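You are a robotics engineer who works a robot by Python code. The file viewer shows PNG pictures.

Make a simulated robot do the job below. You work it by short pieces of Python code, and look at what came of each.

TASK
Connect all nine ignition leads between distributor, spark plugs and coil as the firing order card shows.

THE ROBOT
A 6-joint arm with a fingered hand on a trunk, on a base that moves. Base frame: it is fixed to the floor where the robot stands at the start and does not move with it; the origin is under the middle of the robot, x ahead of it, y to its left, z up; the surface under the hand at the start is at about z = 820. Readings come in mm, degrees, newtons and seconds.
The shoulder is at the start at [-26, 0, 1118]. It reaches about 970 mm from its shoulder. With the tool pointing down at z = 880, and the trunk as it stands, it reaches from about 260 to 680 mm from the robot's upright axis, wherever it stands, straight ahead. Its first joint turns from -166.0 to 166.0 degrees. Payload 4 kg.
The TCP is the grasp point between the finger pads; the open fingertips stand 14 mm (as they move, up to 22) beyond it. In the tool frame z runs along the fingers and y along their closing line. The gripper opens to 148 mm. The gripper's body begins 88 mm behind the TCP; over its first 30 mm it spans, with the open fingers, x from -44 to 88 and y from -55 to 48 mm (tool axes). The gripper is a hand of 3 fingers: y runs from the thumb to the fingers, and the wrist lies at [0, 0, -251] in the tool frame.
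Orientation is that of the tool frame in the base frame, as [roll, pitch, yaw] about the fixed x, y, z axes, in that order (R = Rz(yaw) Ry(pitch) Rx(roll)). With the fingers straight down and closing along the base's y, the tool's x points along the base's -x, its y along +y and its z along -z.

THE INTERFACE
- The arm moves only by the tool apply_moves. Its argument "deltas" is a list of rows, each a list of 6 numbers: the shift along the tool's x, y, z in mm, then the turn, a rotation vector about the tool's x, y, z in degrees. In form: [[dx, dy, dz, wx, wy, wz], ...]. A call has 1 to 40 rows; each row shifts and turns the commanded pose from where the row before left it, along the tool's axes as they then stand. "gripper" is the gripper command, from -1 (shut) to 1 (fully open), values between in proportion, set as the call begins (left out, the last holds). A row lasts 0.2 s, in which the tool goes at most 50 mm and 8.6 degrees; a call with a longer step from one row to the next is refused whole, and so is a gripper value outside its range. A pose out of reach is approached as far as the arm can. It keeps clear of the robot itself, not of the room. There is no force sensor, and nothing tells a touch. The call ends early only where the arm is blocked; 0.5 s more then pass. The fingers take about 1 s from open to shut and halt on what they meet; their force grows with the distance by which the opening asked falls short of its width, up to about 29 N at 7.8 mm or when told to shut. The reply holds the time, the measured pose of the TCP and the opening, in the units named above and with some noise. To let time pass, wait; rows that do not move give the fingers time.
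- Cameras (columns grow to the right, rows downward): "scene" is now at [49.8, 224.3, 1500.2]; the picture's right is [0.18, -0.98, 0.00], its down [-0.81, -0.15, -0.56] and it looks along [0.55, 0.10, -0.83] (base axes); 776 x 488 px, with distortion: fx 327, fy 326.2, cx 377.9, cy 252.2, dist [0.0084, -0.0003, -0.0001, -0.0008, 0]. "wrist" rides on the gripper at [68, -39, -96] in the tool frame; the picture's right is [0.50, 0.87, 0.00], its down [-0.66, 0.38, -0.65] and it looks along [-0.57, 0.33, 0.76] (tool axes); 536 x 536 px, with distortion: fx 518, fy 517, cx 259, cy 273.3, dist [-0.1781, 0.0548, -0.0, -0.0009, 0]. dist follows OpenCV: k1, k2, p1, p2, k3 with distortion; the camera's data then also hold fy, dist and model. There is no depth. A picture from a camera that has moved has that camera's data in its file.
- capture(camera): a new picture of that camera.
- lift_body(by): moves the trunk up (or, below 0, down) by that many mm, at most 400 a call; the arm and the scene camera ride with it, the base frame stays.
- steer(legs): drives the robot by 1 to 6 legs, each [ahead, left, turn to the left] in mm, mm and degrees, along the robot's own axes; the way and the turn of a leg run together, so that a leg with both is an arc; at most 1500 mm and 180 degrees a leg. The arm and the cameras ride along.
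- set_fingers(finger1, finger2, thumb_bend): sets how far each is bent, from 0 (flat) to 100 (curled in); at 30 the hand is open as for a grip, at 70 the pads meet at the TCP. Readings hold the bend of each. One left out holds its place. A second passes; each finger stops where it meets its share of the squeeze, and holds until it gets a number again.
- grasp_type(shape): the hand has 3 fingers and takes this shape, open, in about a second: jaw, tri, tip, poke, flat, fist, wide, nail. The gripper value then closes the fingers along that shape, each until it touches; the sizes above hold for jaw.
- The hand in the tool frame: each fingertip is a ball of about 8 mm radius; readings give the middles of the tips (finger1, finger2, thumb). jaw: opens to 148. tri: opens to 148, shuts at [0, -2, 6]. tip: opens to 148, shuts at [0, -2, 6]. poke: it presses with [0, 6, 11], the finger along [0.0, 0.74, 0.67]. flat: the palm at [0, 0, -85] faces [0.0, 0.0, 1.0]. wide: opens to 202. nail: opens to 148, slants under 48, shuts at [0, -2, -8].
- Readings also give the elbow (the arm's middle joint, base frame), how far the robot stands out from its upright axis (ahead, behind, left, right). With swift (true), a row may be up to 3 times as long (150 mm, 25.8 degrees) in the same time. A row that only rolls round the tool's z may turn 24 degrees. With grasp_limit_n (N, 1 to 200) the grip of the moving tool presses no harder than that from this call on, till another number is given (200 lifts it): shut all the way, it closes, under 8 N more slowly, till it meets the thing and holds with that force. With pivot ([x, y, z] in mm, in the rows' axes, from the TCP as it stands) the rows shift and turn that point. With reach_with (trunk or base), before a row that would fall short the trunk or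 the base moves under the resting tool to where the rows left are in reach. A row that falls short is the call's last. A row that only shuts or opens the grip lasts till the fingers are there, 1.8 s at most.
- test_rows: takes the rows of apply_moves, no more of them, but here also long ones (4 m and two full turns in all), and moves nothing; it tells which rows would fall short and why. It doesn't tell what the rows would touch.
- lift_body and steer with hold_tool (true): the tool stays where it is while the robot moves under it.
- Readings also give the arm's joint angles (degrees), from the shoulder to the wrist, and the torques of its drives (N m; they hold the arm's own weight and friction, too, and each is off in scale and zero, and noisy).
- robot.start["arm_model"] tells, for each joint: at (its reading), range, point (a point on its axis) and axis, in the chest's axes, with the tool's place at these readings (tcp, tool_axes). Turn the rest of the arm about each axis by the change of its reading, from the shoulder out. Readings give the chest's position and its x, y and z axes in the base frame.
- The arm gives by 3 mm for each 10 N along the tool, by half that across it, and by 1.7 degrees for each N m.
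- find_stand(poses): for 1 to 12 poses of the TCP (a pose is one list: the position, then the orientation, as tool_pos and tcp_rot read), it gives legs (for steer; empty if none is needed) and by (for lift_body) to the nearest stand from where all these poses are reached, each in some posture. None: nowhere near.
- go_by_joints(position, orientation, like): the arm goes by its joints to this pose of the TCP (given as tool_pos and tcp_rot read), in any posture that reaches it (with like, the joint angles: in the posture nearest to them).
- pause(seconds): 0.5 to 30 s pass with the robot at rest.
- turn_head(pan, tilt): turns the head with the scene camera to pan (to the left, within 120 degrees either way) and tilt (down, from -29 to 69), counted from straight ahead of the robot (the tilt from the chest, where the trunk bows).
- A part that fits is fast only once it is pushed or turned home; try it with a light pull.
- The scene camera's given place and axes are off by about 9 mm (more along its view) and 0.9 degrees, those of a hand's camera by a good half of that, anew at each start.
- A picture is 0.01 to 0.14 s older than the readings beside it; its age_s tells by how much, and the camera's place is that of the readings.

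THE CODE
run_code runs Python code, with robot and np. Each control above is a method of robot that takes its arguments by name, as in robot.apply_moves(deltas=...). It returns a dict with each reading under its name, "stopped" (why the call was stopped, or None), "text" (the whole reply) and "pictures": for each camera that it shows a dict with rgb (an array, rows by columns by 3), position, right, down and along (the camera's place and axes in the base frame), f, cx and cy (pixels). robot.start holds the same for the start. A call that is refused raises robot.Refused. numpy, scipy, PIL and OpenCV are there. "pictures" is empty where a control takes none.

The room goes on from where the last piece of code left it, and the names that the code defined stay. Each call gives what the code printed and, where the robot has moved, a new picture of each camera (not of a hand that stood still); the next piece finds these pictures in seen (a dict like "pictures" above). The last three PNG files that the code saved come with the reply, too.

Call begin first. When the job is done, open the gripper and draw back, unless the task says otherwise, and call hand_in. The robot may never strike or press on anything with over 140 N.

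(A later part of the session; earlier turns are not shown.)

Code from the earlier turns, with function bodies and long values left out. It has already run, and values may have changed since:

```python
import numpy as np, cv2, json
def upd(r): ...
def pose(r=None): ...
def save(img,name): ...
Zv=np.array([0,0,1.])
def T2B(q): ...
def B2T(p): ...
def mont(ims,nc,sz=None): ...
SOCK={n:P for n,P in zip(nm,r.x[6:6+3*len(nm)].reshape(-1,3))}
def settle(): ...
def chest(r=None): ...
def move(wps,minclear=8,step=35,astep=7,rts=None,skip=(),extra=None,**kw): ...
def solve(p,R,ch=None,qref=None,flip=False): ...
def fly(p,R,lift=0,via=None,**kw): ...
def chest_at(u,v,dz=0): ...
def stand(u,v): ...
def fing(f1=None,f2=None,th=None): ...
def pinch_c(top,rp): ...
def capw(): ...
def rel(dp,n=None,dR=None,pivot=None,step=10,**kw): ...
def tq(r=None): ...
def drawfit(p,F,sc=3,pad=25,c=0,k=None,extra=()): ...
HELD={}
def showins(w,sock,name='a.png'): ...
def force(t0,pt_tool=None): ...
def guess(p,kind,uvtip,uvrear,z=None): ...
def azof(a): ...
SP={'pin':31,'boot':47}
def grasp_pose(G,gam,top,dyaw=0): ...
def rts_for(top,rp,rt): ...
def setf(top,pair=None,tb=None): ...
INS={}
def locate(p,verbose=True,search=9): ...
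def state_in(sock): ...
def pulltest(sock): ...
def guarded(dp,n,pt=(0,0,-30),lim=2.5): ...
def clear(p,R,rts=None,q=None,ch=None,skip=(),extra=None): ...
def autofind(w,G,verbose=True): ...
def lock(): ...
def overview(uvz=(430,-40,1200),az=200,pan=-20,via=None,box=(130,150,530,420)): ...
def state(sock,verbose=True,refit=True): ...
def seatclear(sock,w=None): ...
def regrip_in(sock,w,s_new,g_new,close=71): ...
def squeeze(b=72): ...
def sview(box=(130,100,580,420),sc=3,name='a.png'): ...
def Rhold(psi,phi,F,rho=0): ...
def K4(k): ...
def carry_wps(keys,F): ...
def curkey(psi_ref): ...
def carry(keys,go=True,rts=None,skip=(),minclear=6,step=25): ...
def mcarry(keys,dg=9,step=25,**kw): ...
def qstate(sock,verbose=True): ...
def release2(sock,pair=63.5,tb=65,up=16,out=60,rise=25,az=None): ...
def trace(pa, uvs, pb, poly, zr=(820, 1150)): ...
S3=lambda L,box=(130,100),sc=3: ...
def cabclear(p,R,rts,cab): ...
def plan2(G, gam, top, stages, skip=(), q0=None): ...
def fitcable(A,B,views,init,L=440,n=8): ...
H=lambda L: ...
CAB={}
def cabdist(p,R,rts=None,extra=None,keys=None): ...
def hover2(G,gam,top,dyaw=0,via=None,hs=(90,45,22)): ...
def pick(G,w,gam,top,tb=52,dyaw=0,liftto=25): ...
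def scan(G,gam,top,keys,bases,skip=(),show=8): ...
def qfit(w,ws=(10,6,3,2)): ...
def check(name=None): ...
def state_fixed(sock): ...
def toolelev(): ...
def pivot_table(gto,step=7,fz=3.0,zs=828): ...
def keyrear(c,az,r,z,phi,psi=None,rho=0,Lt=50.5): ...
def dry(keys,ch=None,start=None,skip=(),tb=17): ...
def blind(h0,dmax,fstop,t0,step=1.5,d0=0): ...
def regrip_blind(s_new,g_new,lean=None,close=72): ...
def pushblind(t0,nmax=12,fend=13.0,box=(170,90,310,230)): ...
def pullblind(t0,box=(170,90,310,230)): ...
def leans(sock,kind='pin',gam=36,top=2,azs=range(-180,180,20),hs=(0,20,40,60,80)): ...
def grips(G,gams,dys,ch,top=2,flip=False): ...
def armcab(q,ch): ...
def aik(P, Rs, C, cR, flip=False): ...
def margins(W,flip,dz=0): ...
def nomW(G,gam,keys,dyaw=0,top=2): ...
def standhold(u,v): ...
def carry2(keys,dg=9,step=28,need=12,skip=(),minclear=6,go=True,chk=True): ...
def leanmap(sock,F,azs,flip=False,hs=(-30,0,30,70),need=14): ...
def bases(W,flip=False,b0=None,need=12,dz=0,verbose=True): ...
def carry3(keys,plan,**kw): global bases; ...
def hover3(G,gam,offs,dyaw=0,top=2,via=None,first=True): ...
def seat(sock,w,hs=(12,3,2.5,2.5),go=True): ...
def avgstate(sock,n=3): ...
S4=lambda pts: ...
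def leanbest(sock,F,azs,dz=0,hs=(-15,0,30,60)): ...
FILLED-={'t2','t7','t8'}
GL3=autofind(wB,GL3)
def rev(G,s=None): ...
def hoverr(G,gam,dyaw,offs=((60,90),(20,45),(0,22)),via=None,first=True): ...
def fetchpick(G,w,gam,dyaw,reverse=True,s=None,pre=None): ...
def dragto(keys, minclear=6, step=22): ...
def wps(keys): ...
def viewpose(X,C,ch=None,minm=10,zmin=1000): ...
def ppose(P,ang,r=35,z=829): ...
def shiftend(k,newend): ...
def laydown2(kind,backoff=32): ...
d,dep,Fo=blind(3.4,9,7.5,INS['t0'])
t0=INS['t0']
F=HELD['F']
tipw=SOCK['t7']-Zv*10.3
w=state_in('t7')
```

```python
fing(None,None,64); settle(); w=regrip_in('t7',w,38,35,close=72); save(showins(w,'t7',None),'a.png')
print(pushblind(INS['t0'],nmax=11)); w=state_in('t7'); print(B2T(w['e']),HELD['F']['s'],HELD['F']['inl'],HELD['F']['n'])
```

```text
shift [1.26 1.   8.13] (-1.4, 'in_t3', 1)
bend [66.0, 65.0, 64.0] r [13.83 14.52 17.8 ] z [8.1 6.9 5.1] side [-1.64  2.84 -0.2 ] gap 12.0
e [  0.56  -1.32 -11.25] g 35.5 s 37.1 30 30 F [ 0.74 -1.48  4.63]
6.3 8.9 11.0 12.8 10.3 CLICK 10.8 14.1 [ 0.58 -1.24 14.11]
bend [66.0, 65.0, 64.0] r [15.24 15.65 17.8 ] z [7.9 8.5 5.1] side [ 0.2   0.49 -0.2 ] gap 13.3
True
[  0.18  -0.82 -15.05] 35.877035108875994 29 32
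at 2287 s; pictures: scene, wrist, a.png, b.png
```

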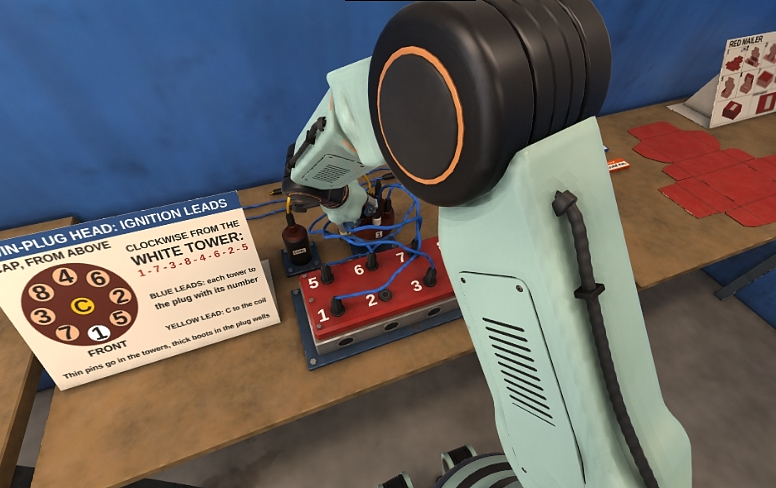

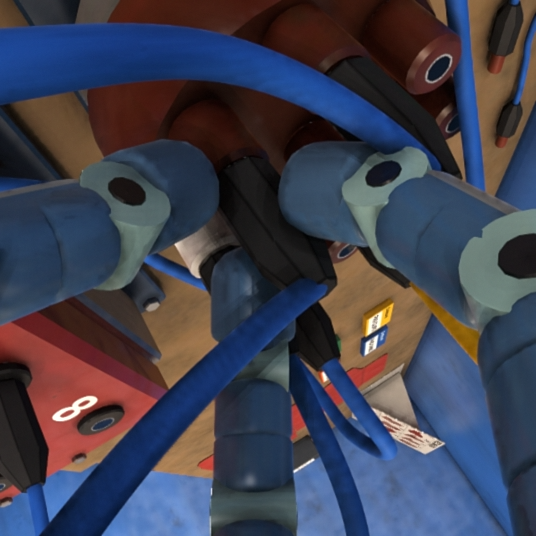

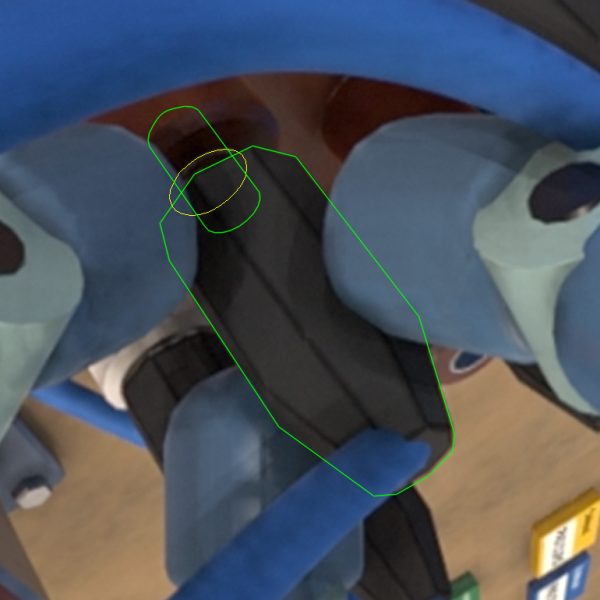

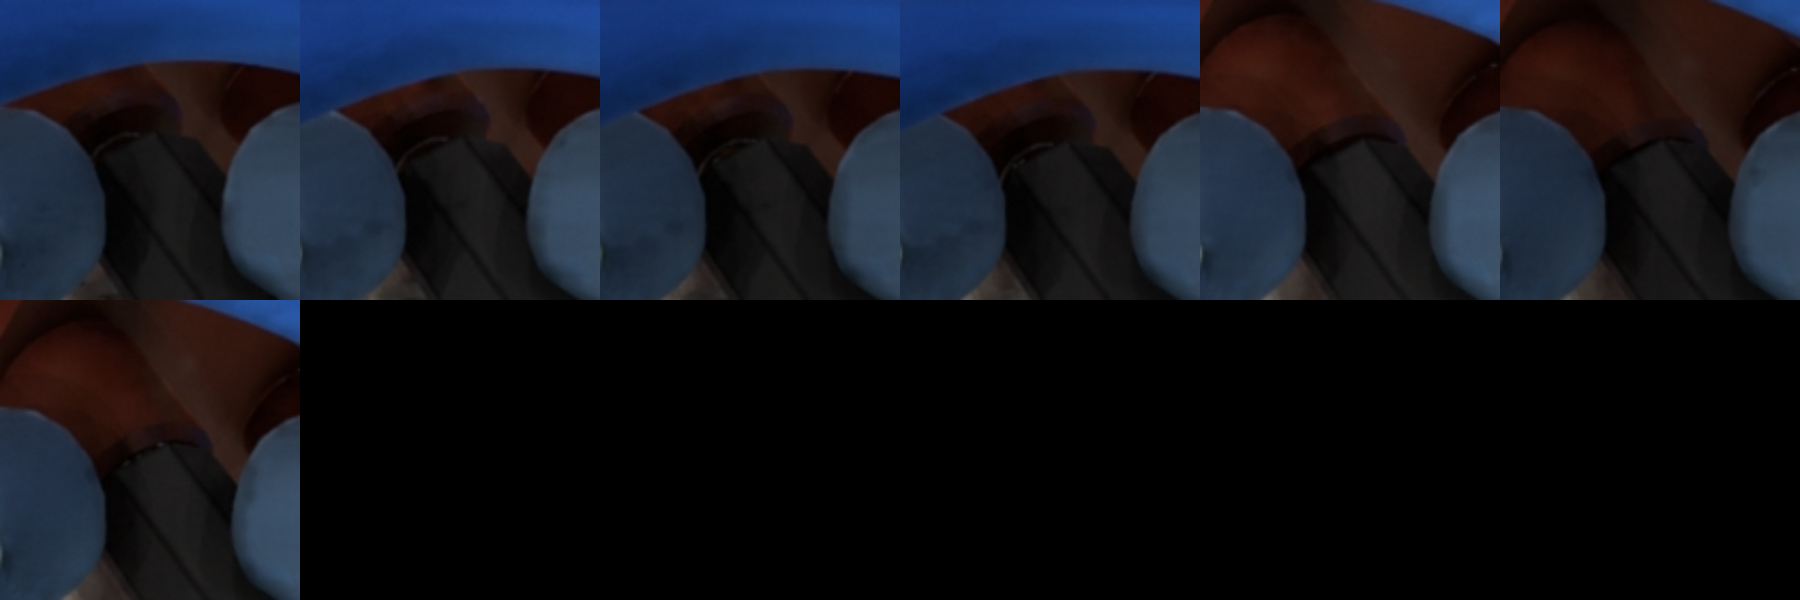

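```python
ok=pulltest('t7')
if ok:
    rel([0,0,1.2]); fing(64.2,64.2,64); settle(); FILLED.add('t7'); HELD.pop('F',None); p,R=pose()
    a=guarded(Zv*24,4,lim=3.5); ims=[capw()['rgb']]
    if a:
        a=guarded(-R[:,2]*20+Zv*10,2,lim=3.5); fing(58,58,58); settle(); ims.append(capw()['rgb'])
    if a:
        for k in range(3): rel(-R[:,2]*25+Zv*12+T2B([-6,0,0]),step=12); settle(); ims.append(capw()['rgb'])
    save(mont(ims,3,(450,450)),'a.png'); print(a,B2T(pose()[0]))
```

```text
pull 15.0:8.2N 15.1:2.4N 15.2:-2.2N 15.2:-4.0N holds | now 15.0:3.2N
True [ 516.1   261.49 1128.1 ]
at 2309 s; pictures: scene, wrist, a.png
```

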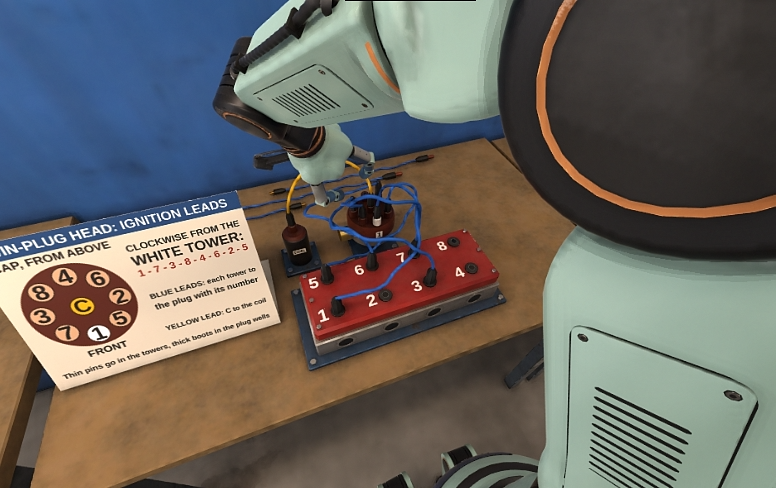

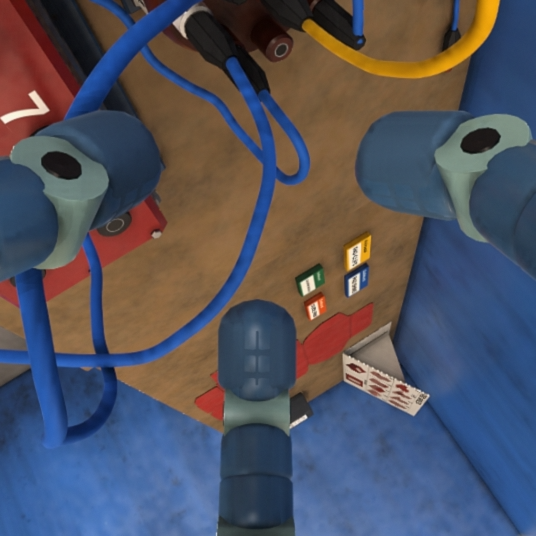

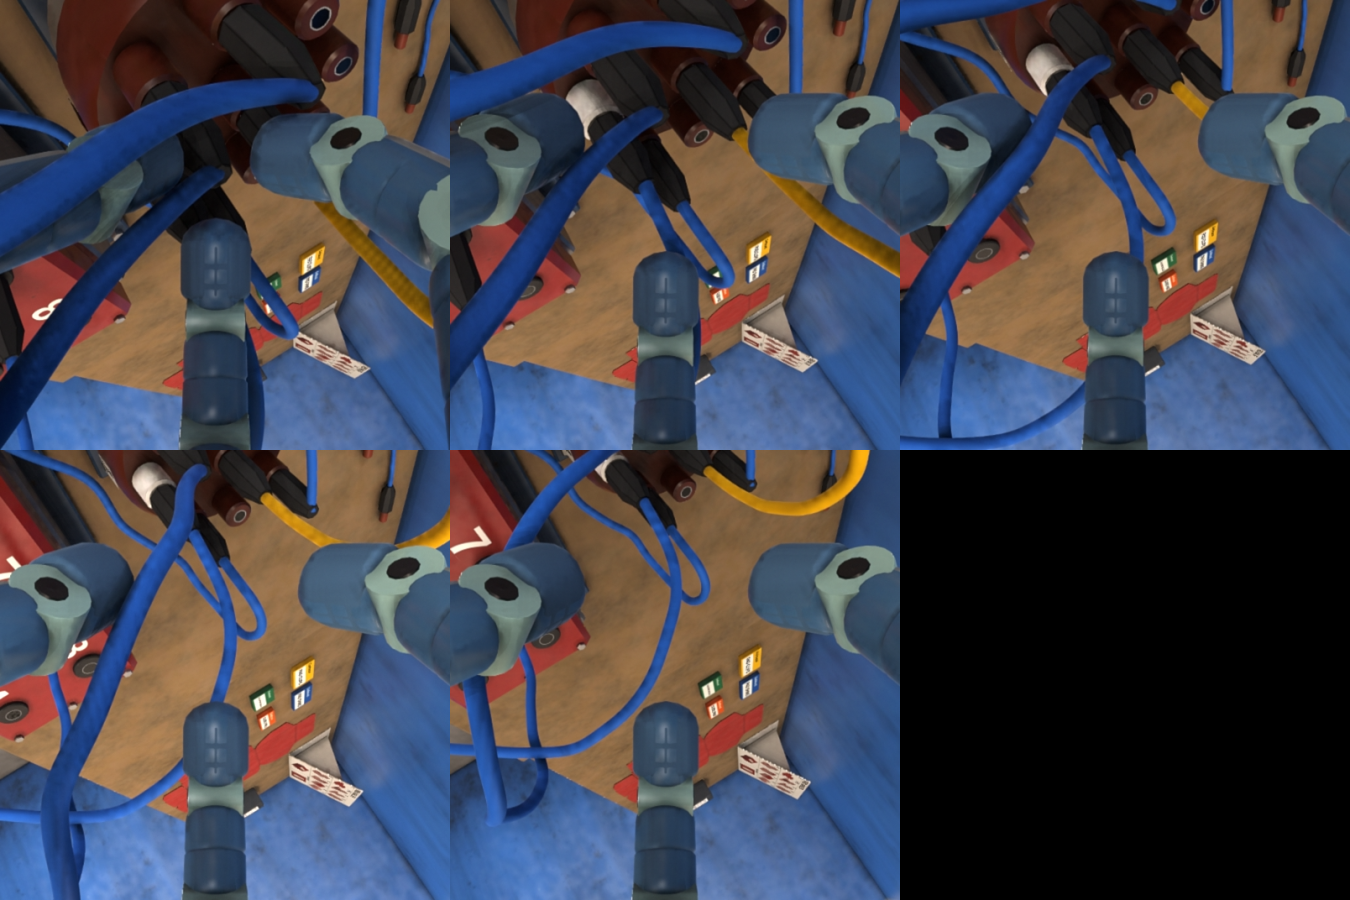

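```python
rel(Zv*75); stand(0,40)
o=viewpose((500,220,980),(400,160,1340),zmin=1190); fly(o[0][1],o[0][2],step=30); fing(30,30,30); settle(); wA=capw(); save(wA['rgb'],'b.png')
o=viewpose((520,170,1000),(500,-150,1270),zmin=1150); fly(o[0][1],o[0][2],step=30,lift=30); settle(); wB=capw(); sA=sview((160,130,460,380),4)
```

```text
base (array([-2.24, 34.44]), 0.29999999999999893) None
at 2322 s; pictures: scene, wrist, b.png, a.png
```

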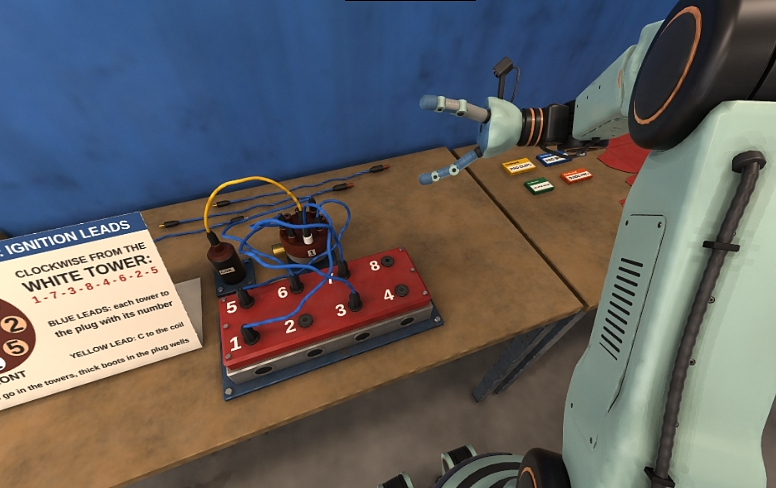

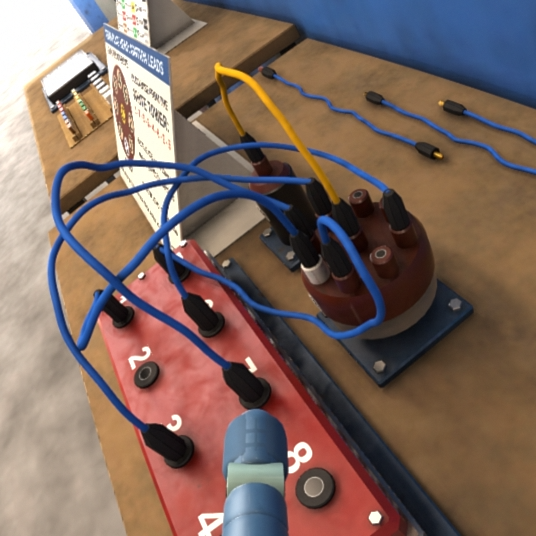

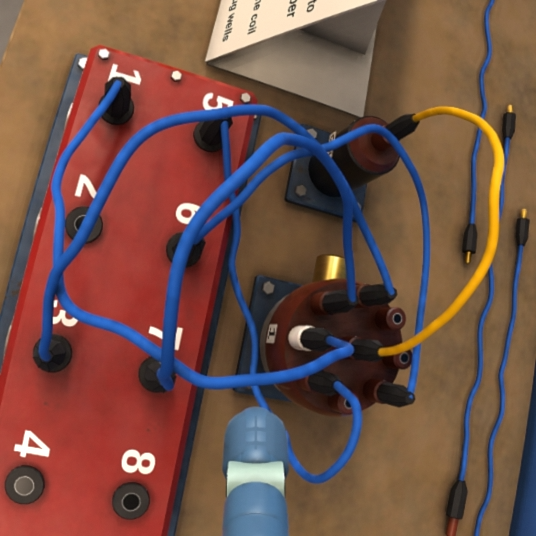

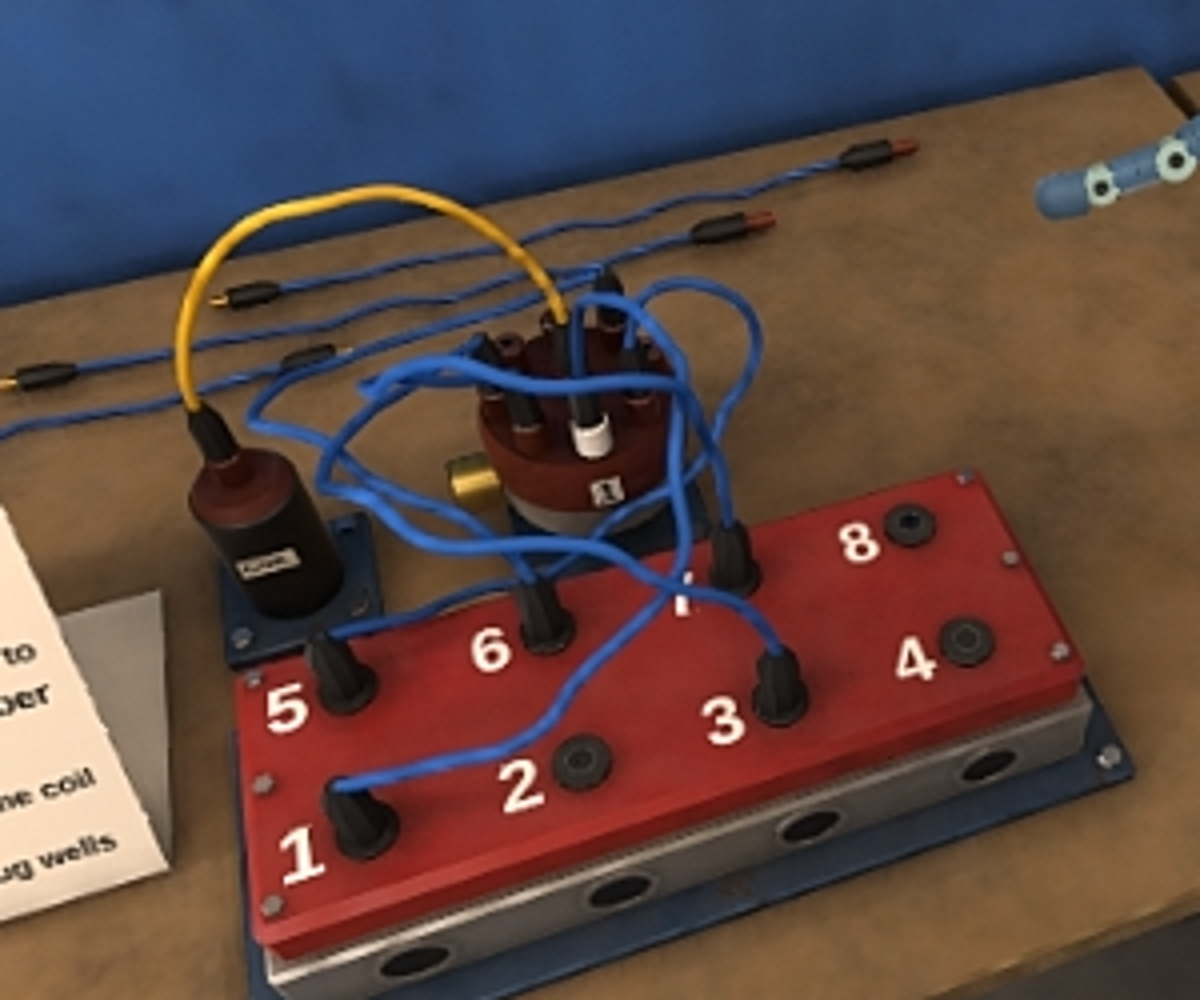

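```python
S4=lambda pts:[(160+x/4,130+y/4) for x,y in pts]
CAB[7]=fitcable((575.6,211,988),(456,131,968),[(wA,[(351,280),(349,230),(345,185),(328,157),(300,140),(270,148),(235,182),(200,220),(178,265),(170,330),(167,380)]),(wB,[(275,203),(240,187),(195,170),(150,165),(100,165),(68,168),(57,200),(62,235),(100,270),(150,310),(190,338),(220,362)]),(sA,S4([(480,378),(420,383),(365,390),(400,372),(440,362),(490,375),(540,386),(620,382),(675,383),(697,420),(720,470),(727,515)]))],[(560,260,1030),(510,285,1090),(460,230,1130),(450,150,1090),(455,132,1030)])
CAB[3]=fitcable((607,224,988),(376,131,968),[(wA,[(382,265),(362,222),(335,170),(300,130),(270,112),(235,110),(170,120),(135,142),(105,190),(80,240),(55,285),(46,330)]),(wB,[(290,180),(240,180),(190,180),(140,185),(90,207),(62,235),(55,280),(62,325),(85,368),(115,402),(138,425)]),(sA,S4([(450,360),(400,385),(350,430),(322,478),(360,495),(410,535),(460,548),(540,545),(600,552),(660,582),(720,598),(760,622)]))],[(560,270,1015),(490,290,1035),(420,250,1060),(380,180,1040)])
leans('w2','boot',39,azs=range(100,240,15),hs=(0,15,30,45,60,90))
leans('t2','pin',38,azs=range(-110,-70,10),hs=(0,15,30,45,60,90)); print([tuple(B2T(c).round(0)) for c in CAB[5][::6]])
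```

```text
px rms 1.3 len 451
[(575, 211, 988), (557, 239, 1014), (536, 264, 1042), (506, 275, 1069), (477, 267, 1098), (456, 243, 1122), (436, 209, 1122), (433, 172, 1112), (438, 146, 1088), (445, 135, 1050), (452, 133, 1011), (455, 131, 972)]
px rms 1.4 len 444
[(607, 224, 988), (580, 251, 1002), (550, 275, 1016), (517, 294, 1032), (483, 299, 1051), (449, 286, 1068), (414, 266, 1074), (397, 232, 1074), (386, 196, 1064), (378, 166, 1041), (376, 144, 1009), (376, 131, 972)]
100 (2.9, 'in_w1', 21) seat {1: (-6, 21)} way {1: (-10, 20), 3: (-8, 3)}
115 (5.3, 'engine', 16) seat {1: (0, 11)} way {1: (-11, 18), 3: (-8, 3)}
130 (5.3, 'engine', 16) seat {1: (1, 11)} way {1: (-10, 9)}
145 (5.3, 'engine', 16) seat {1: (2, 11)} way {1: (-7, 10)}
160 (5.3, 'engine', 16) seat {1: (3, 11)} way {1: (-11, 10)}
175 (5.3, 'engine', 16) seat {1: (1, 12)} way {1: (-8, 10)}
190 (5.3, 'engine', 16) seat {1: (-2, 12)} way {1: (-6, 11)}
205 (5.3, 'engine', 16) seat {1: (-5, 2)} way {1: (-11, 12), 3: (-8, 12)}
220 (5.3, 'engine', 16) seat {1: (-10, 13)} way {1: (-10, 13), 3: (-9, 12)}
235 (5.3, 'engine', 16) seat {1: (-4, 14), 3: (-5, 15)} way {1: (-7, 2), 3: (-12, 14)}
-110 (-4.6, 'in_t5', 2) seat {5: (-2, 3)} way {5: (-9, 2)}
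-100 (-1.1, 'in_t5', 2) seat {5: (0, 3)} way {5: (-7, 2)}
-90 (2.7, 'in_t6', 9) seat {5: (-1, 4)} way {5: (-8, 2)}
-80 (-1.4, 'in_t6', 10) seat {6: (4, 10), 5: (-5, 4)} way {5: (-9, 3)}
[(np.float64(575.0), np.float64(149.0), np.float64(990.0)), (np.float64(580.0), np.float64(135.0), np.float64(1017.0)), (np.float64(576.0), np.float64(108.0), np.float64(1019.0)), (np.float64(571.0), np.float64(85.0), np.float64(1002.0)), (np.float64(571.0), np.float64(81.0), np.float64(973.0)), (np.float64(567.0), np.float64(94.0), np.float64(943.0)), (np.float64(551.0), np.float64(113.0), np.float64(925.0)), (np.float64(539.0), np.float64(138.0), np.float64(915.0)), (np.float64(534.0), np.float64(167.0), np.float64(908.0)), (np.float64(522.0), np.float64(194.0), np.float64(903.0)), (np.float64(506.0), np.float64(219.0), np.float64(904.0)), (np.float64(499.0), np.float64(246.0), np.float64(912.0)), (np.float64(492.0), np.float64(271.0), np.float64(924.0)), (np.float64(479.0), np.float64(293.0), np.float64(938.0)), (np.float64(466.0), np.float64(313.0), np.float64(954.0))]
at 2322 s; pictures: none, as the robot has not moved
```

```python
GL3=autofind(wB,GL3)
Gr=rev(GL3,24)
for dz in (0,45):
  ch=chest_at(128,-84,dz)
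  for gam in (44,48,52,56,60):
    for dy in (-18,-22,-26,-30):
        p,R=grasp_pose(Gr,gam,2,dy); q,rm,hd=aik(p[None],R[None],ch[0][None],ch[1]); q=q[0,0]
        if rm[0,0]>4: print(dz,gam,dy,'reach',rm[0,0].round(0),q.round(0),clear(p,R,rts_for(2,27,41),q,ch,skip=('table',)),armcab(q,ch))
```

```text
pin tip [807.16 315.01 826.35] az -88.5 pitch -0.2 roll 3 n 11 11 rms 0.12
0 44 -18 reach 16.0 [-21.  73.  36.  51.  44.  94.] (4.6, 'in_t6', 44) (-5, '5')
0 44 -22 reach 26.0 [-21.  71.  43.  53.  39.  94.] (3.9, 'in_t6', 44) (-1, '5')
0 44 -26 reach 34.0 [-22.  68.  48.  56.  34.  94.] (4.2, 'in_t6', 44) (1, '5')
0 44 -30 reach 43.0 [-23.  67.  52.  58.  29.  94.] (4.8, 'in_t6', 43) (-4, 'y')
0 48 -18 reach 10.0 [-22.  75.  31.  42.  47. 103.] (10.6, 'in_t6', 44) (-7, '5')
0 48 -22 reach 18.0 [-22.  72.  38.  44.  41. 104.] (11.5, 'in_t6', 44) (2, '5')
0 48 -26 reach 26.0 [-23.  69.  43.  45.  36. 105.] (12.5, 'in_t6', 44) (0, 'y')
0 48 -30 reach 34.0 [-23.  68.  47.  45.  31. 107.] (14.0, 'in_t6', 44) (-5, 'y')
0 52 -22 reach 10.0 [-23.  74.  31.  35.  45. 113.] (18.2, 'in_t6', 44) (-2, 'y')
0 52 -26 reach 17.0 [-24.  71.  37.  35.  40. 115.] (20.1, 'in_t6', 44) (-6, 'y')
0 52 -30 reach 24.0 [-24.  69.  42.  34.  35. 118.] (22.1, 'in_t6', 44) (-9, 'y')
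0 56 -26 reach 7.0 [-24.  75.  28.  26.  46. 124.] (26.2, 'in_t6', 44) (-12, 'y')
0 56 -30 reach 13.0 [-25.  72.  34.  25.  41. 127.] (29.1, 'in_t6', 44) (-15, 'y')
45 44 -18 reach 8.0 [-20.  80.  29.  51.  44.  94.] (4.4, 'in_t6', 44) (-6, '5')
45 44 -22 reach 18.0 [-21.  77.  37.  54.  38.  93.] (5.2, 'in_t6', 44) (1, '5')
45 44 -26 reach 26.0 [-22.  74.  43.  57.  33.  92.] (6.0, 'in_t6', 44) (5, '5')
45 44 -30 reach 34.0 [-23.  72.  47.  61.  28.  91.] (5.7, 'in_t6', 43) (-3, 'y')
45 48 -22 reach 11.0 [-22.  78.  32.  44.  41. 103.] (12.3, 'in_t6', 44) (4, '5')
45 48 -26 reach 19.0 [-23.  75.  39.  46.  35. 103.] (14.3, 'in_t6', 44) (1, 'y')
45 48 -30 reach 26.0 [-23.  73.  43.  47.  30. 105.] (16.2, 'in_t6', 44) (-3, 'y')
45 52 -26 reach 11.0 [-23.  77.  32.  35.  39. 114.] (21.4, 'in_t6', 44) (-5, 'y')
45 52 -30 reach 17.0 [-24.  75.  37.  36.  34. 117.] (24.1, 'in_t6', 44) (-8, 'y')
45 56 -30 reach 7.0 [-25.  78.  29.  26.  41. 127.] (30.2, 'in_t6', 44) (-15, 'y')
at 2322 s; pictures: none, as the robot has not moved
```

```python
def rev(G,s=None):
    s=s or (41 if G['kind']=='boot' else 25.5); P=G['tip']-G['a']*s; return dict(G,a=-G['a'],tip=P-G['a']*SP[G['kind']])
upd(robot.grasp_type(shape='jaw')); setf(2,52,52); rel(T2B([0,-120,0])); stand(126,-80)
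Gr=rev(GL3); p,R=grasp_pose(Gr,48,2,-23)
fly(p+Zv*120+T2B([-40,-280,0]),R,via=[T2B([720,-130,1100])],step=30)
for off in ((-20,-150,95),(-8,-60,65)):
    t=p+T2B(off); q=solve(t,R)[0]; print(clear(t,R,None,q,chest()),armcab(q,chest())); move([(t,R)],step=20)
settle(); w=capw(); GL3=autofind(w,GL3); save(drawfit(w,GL3,k=0),'a.png'); s_=sview((100,130,400,380),4,'b.png')
```

```text
base (array([131.22, -80.86]), 0.3999999999999986) None
(49.4, 'dist', 12) (119, '5')
(57.3, 'table', 0) (72, '5')
pin tip [803.92 314.19 826.73] az -90.8 pitch -0.7 roll 2 n 55 48 rms 0.64
at 2337 s; pictures: scene, wrist, a.png, b.png
```

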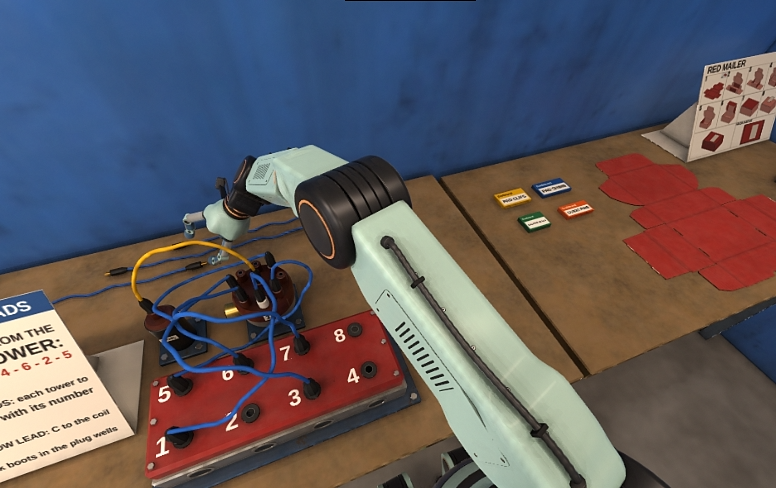

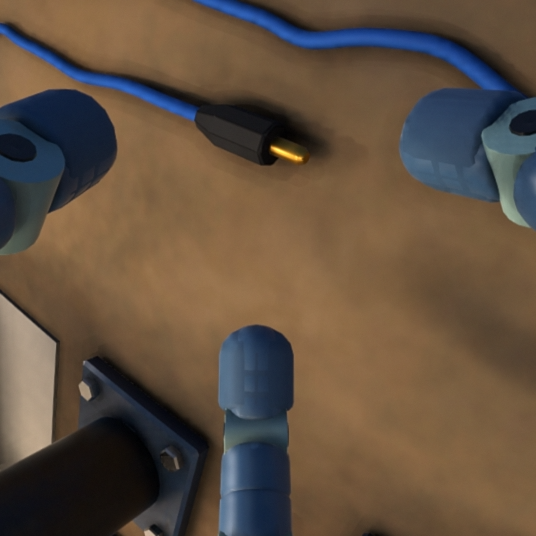

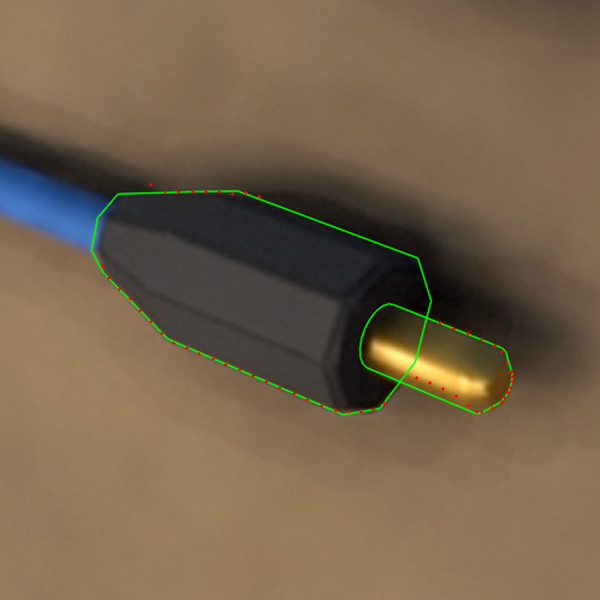

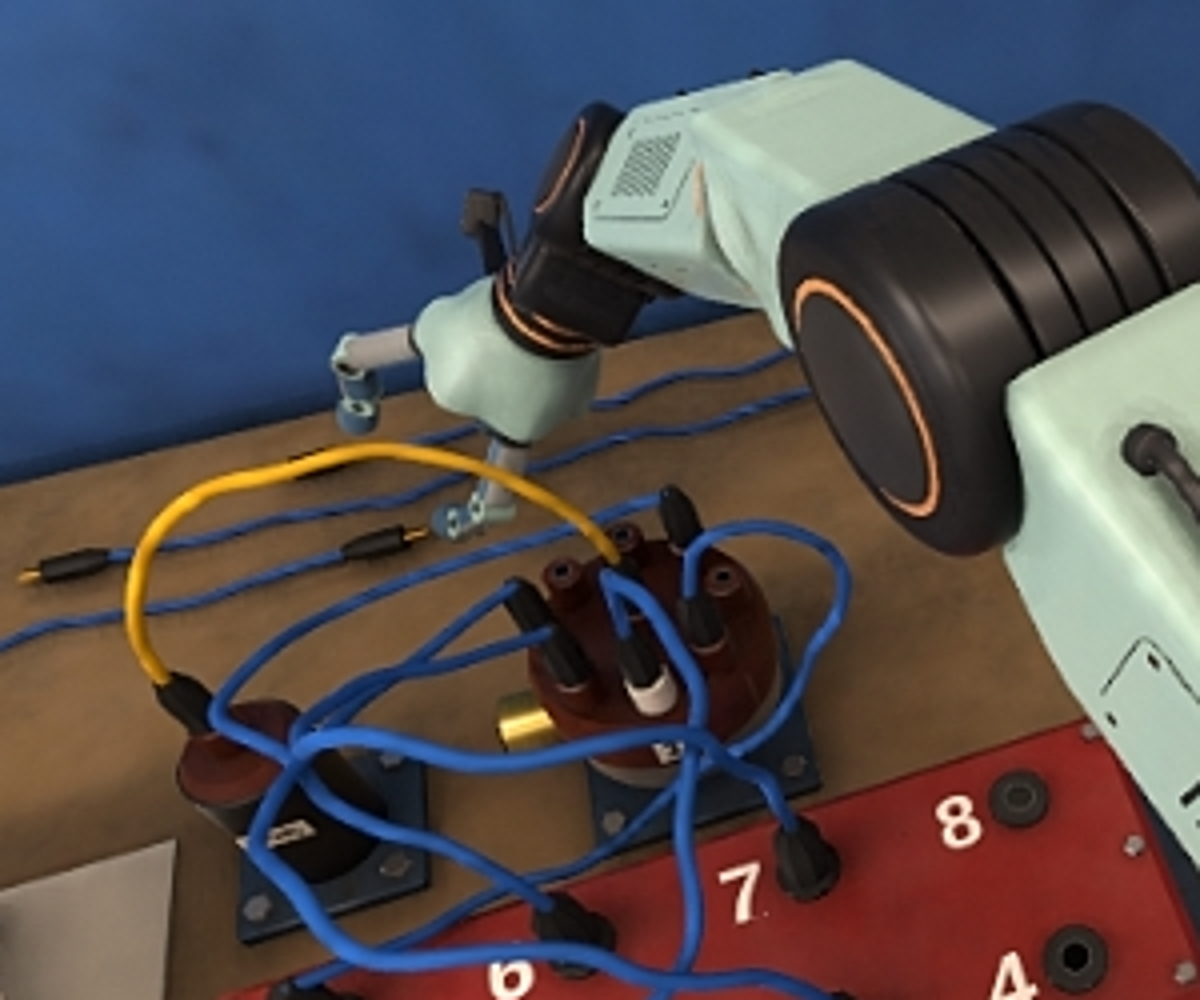

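```python
GL3,w=hoverr(GL3,48,-23,offs=((15,35),(0,20)),first=False); s_=sview((100,130,400,380),4,'b.png')
w=fetchpick(GL3,w,48,-23,s=25.5)
```

```text
pin tip [805.32 314.85 826.71] az -90.3 pitch 0.2 roll 3 n 71 62 rms 0.56
pin tip [804.56 314.14 827.07] az -90.1 pitch 0.5 roll -0 n 77 67 rms 0.60
(13.4, 'in_t6', 44)
touch after 7.0 [-0.3   0.3   3.43] [23.55 22.67 41.6 ]
bend [64.0, 67.0, 52.0] r [16.98 13.75 41.6 ] z [8.9 7.2 6.8] side [-0.8   2.98 -0.7 ] gap 35.9
at 2359 s; pictures: scene, wrist, a.png, b.png
```

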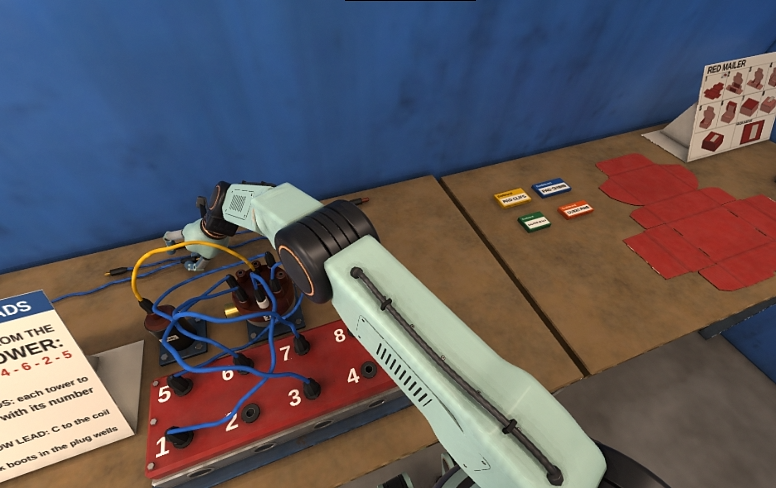

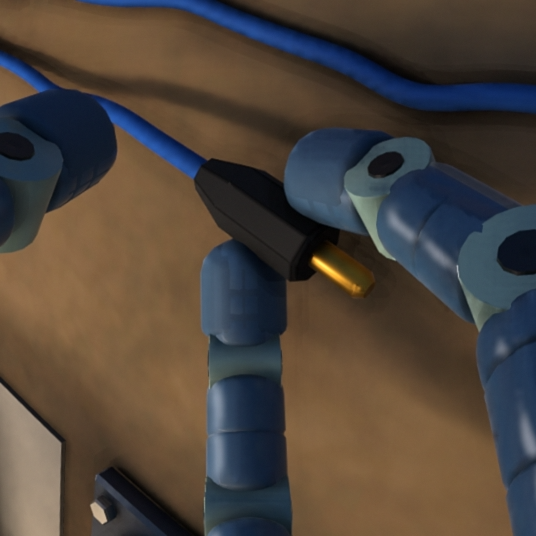

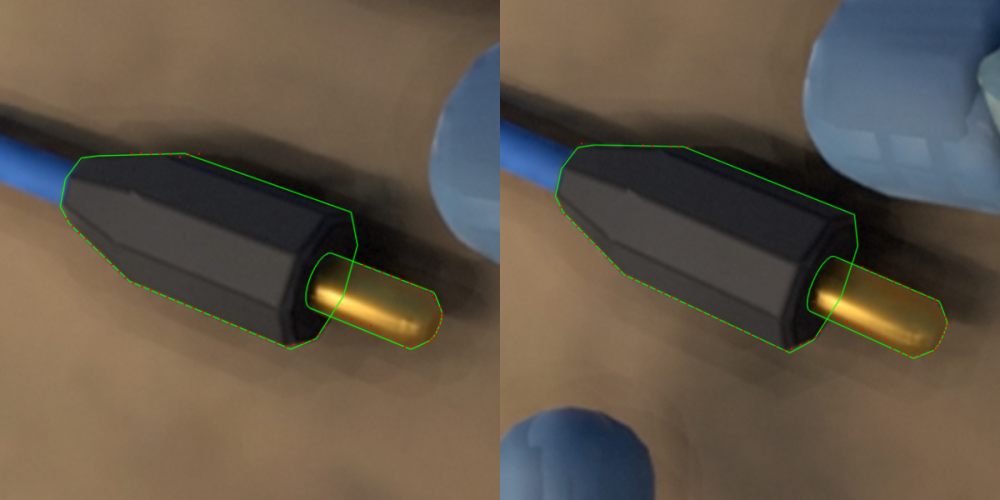

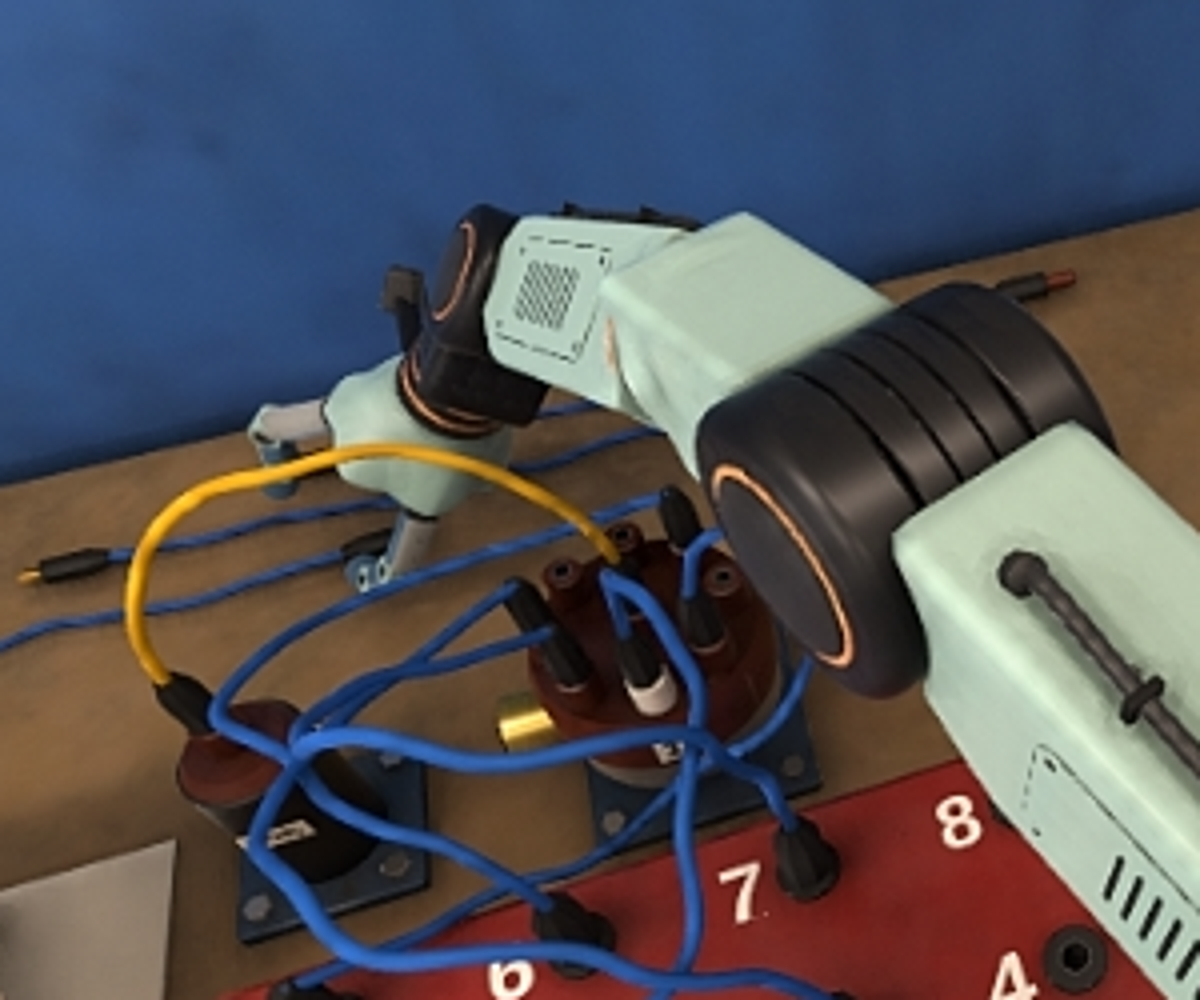

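```python
dragto([(795,230,852,0),(778,40,850,0),(735,-140,850,-6),(660,-270,848,-18),(580,-315,848,-28)]); s_=sview((60,130,560,400),2.6); w=capw()
```

```text
reach 41.0 J5 36.0 arm (26, 'y') q [ 44.  42. 108.  75.  49.  34.]
at 2368 s; pictures: scene, wrist, a.png
```

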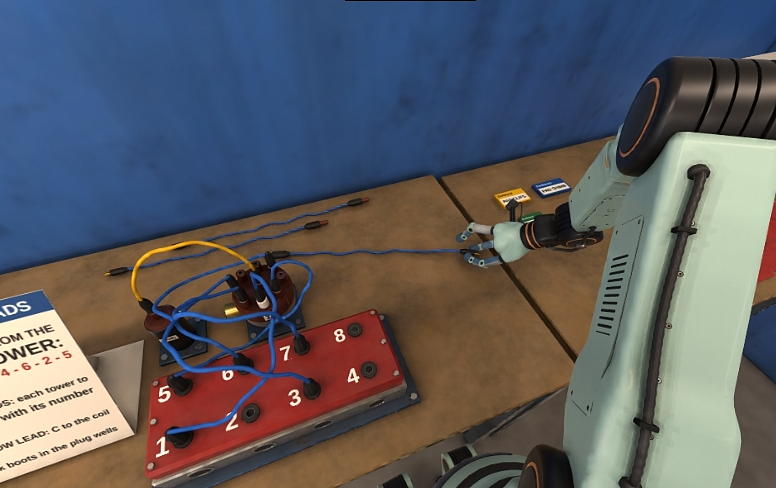

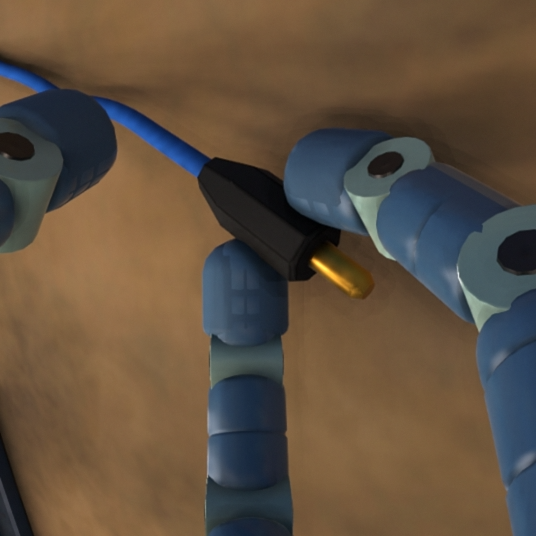

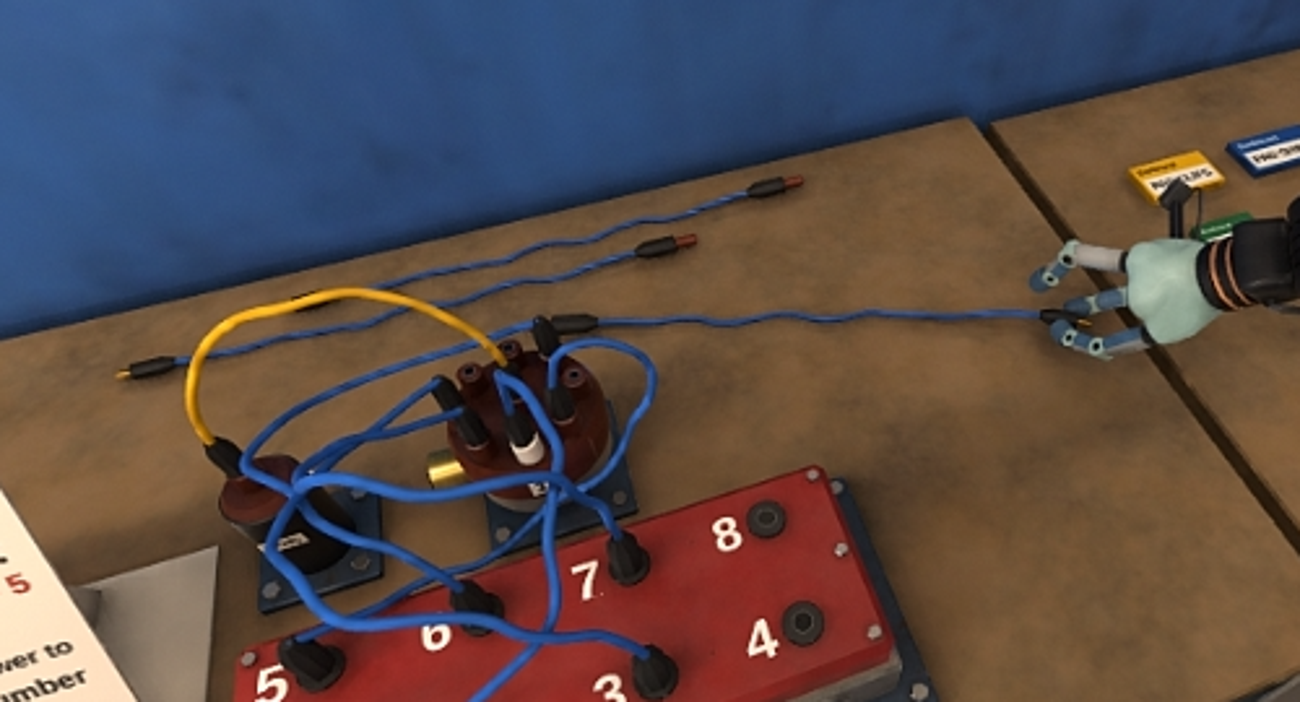

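```python
stand(-90,-81); c=B2T(pose()[0]+pose()[1]@pinch_c(2,18)); print(c); dragto([(312,-325,846,-5)]); s_=sview((160,130,660,400),2.6); w=capw()
```

```text
base (array([-93.08, -82.5 ]), 0.0) None
[ 361.06 -315.7   851.22]
reach 246.0 J5 48.0 arm (498, '3') q [ 48.  40. 115.  80.  48.  28.]
at 2372 s; pictures: scene, wrist, a.png
```

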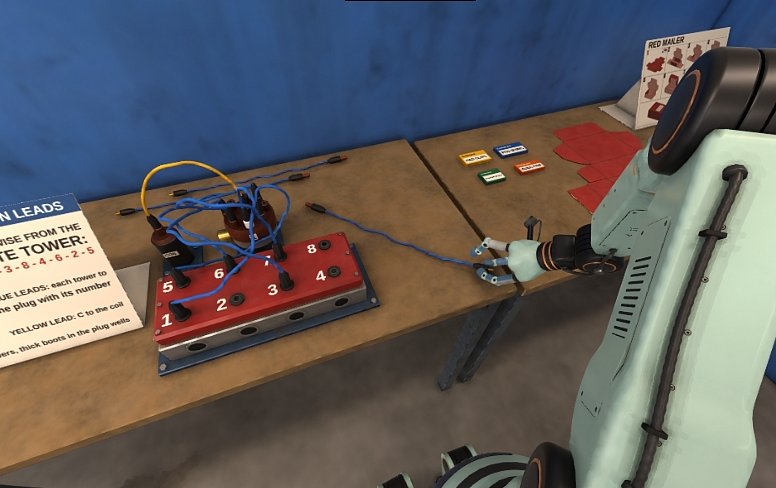

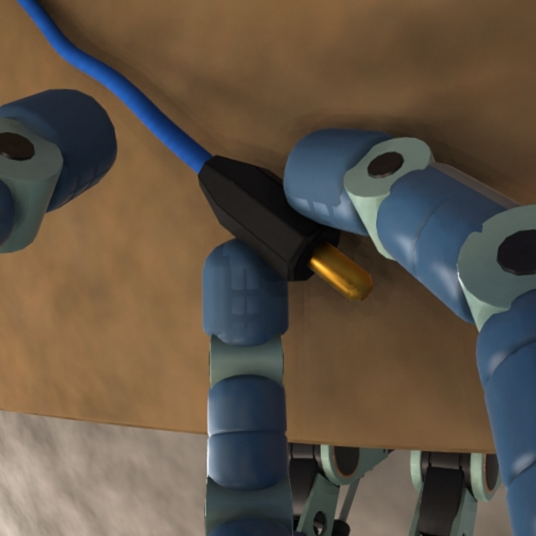

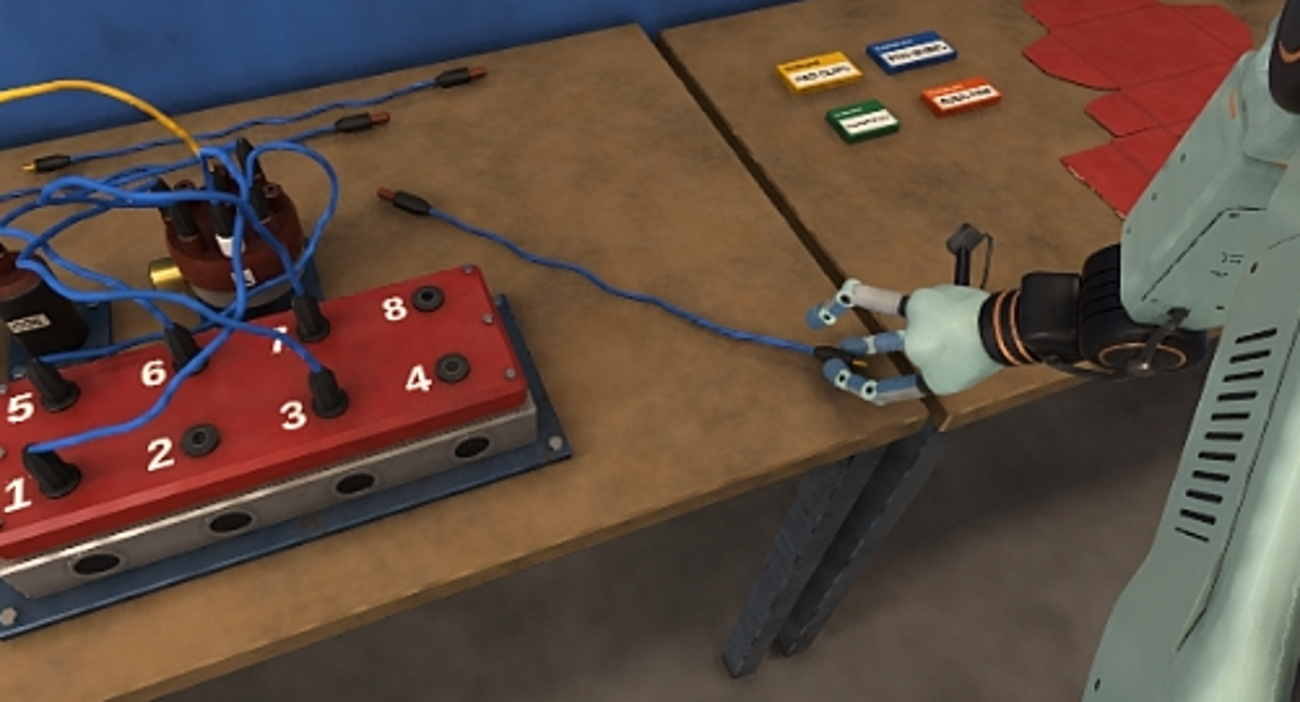

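```python
w,c,az=laydown2('pin',backoff=0); rel(Zv*80)
G=guess(s_,'boot',(160+378/2.6,130+191/2.6),(160+432/2.6,130+211/2.6)); print(B2T(G['tip']),azof(G['a']),G['L']); grips(G,(38,),(0,8),chest_at(0,-40))
stand(0,-40); G,w=hover2(G,38,2,4)
```

```text
(6.0, array([ 0.05, -0.66,  1.74]))
[713.46  31.65 827.8 ] 42.641612801141186 72.87715433497038
0 38 [10. 53. 85. 97. 40. 44.] (68.4, 'plate', 28) {} arm (157, '5')
8 38 [11. 56. 79. 85. 45. 49.] (76.6, 'plate', 28) {} arm (171, '5')
base (array([ -2.43, -41.14]), 0.09999999999999964) None
boot tip [710.32  33.44 826.38] az 42.6 pitch -0.6 roll 5 n 84 79 rms 0.43
boot tip [711.35  33.16 826.8 ] az 42.5 pitch -0.3 roll 1 n 98 86 rms 0.48
boot tip [710.9   34.88 828.83] az 42.3 pitch 0.1 roll 0 n 99 83 rms 0.51
at 2396 s; pictures: scene, wrist, a.png
```

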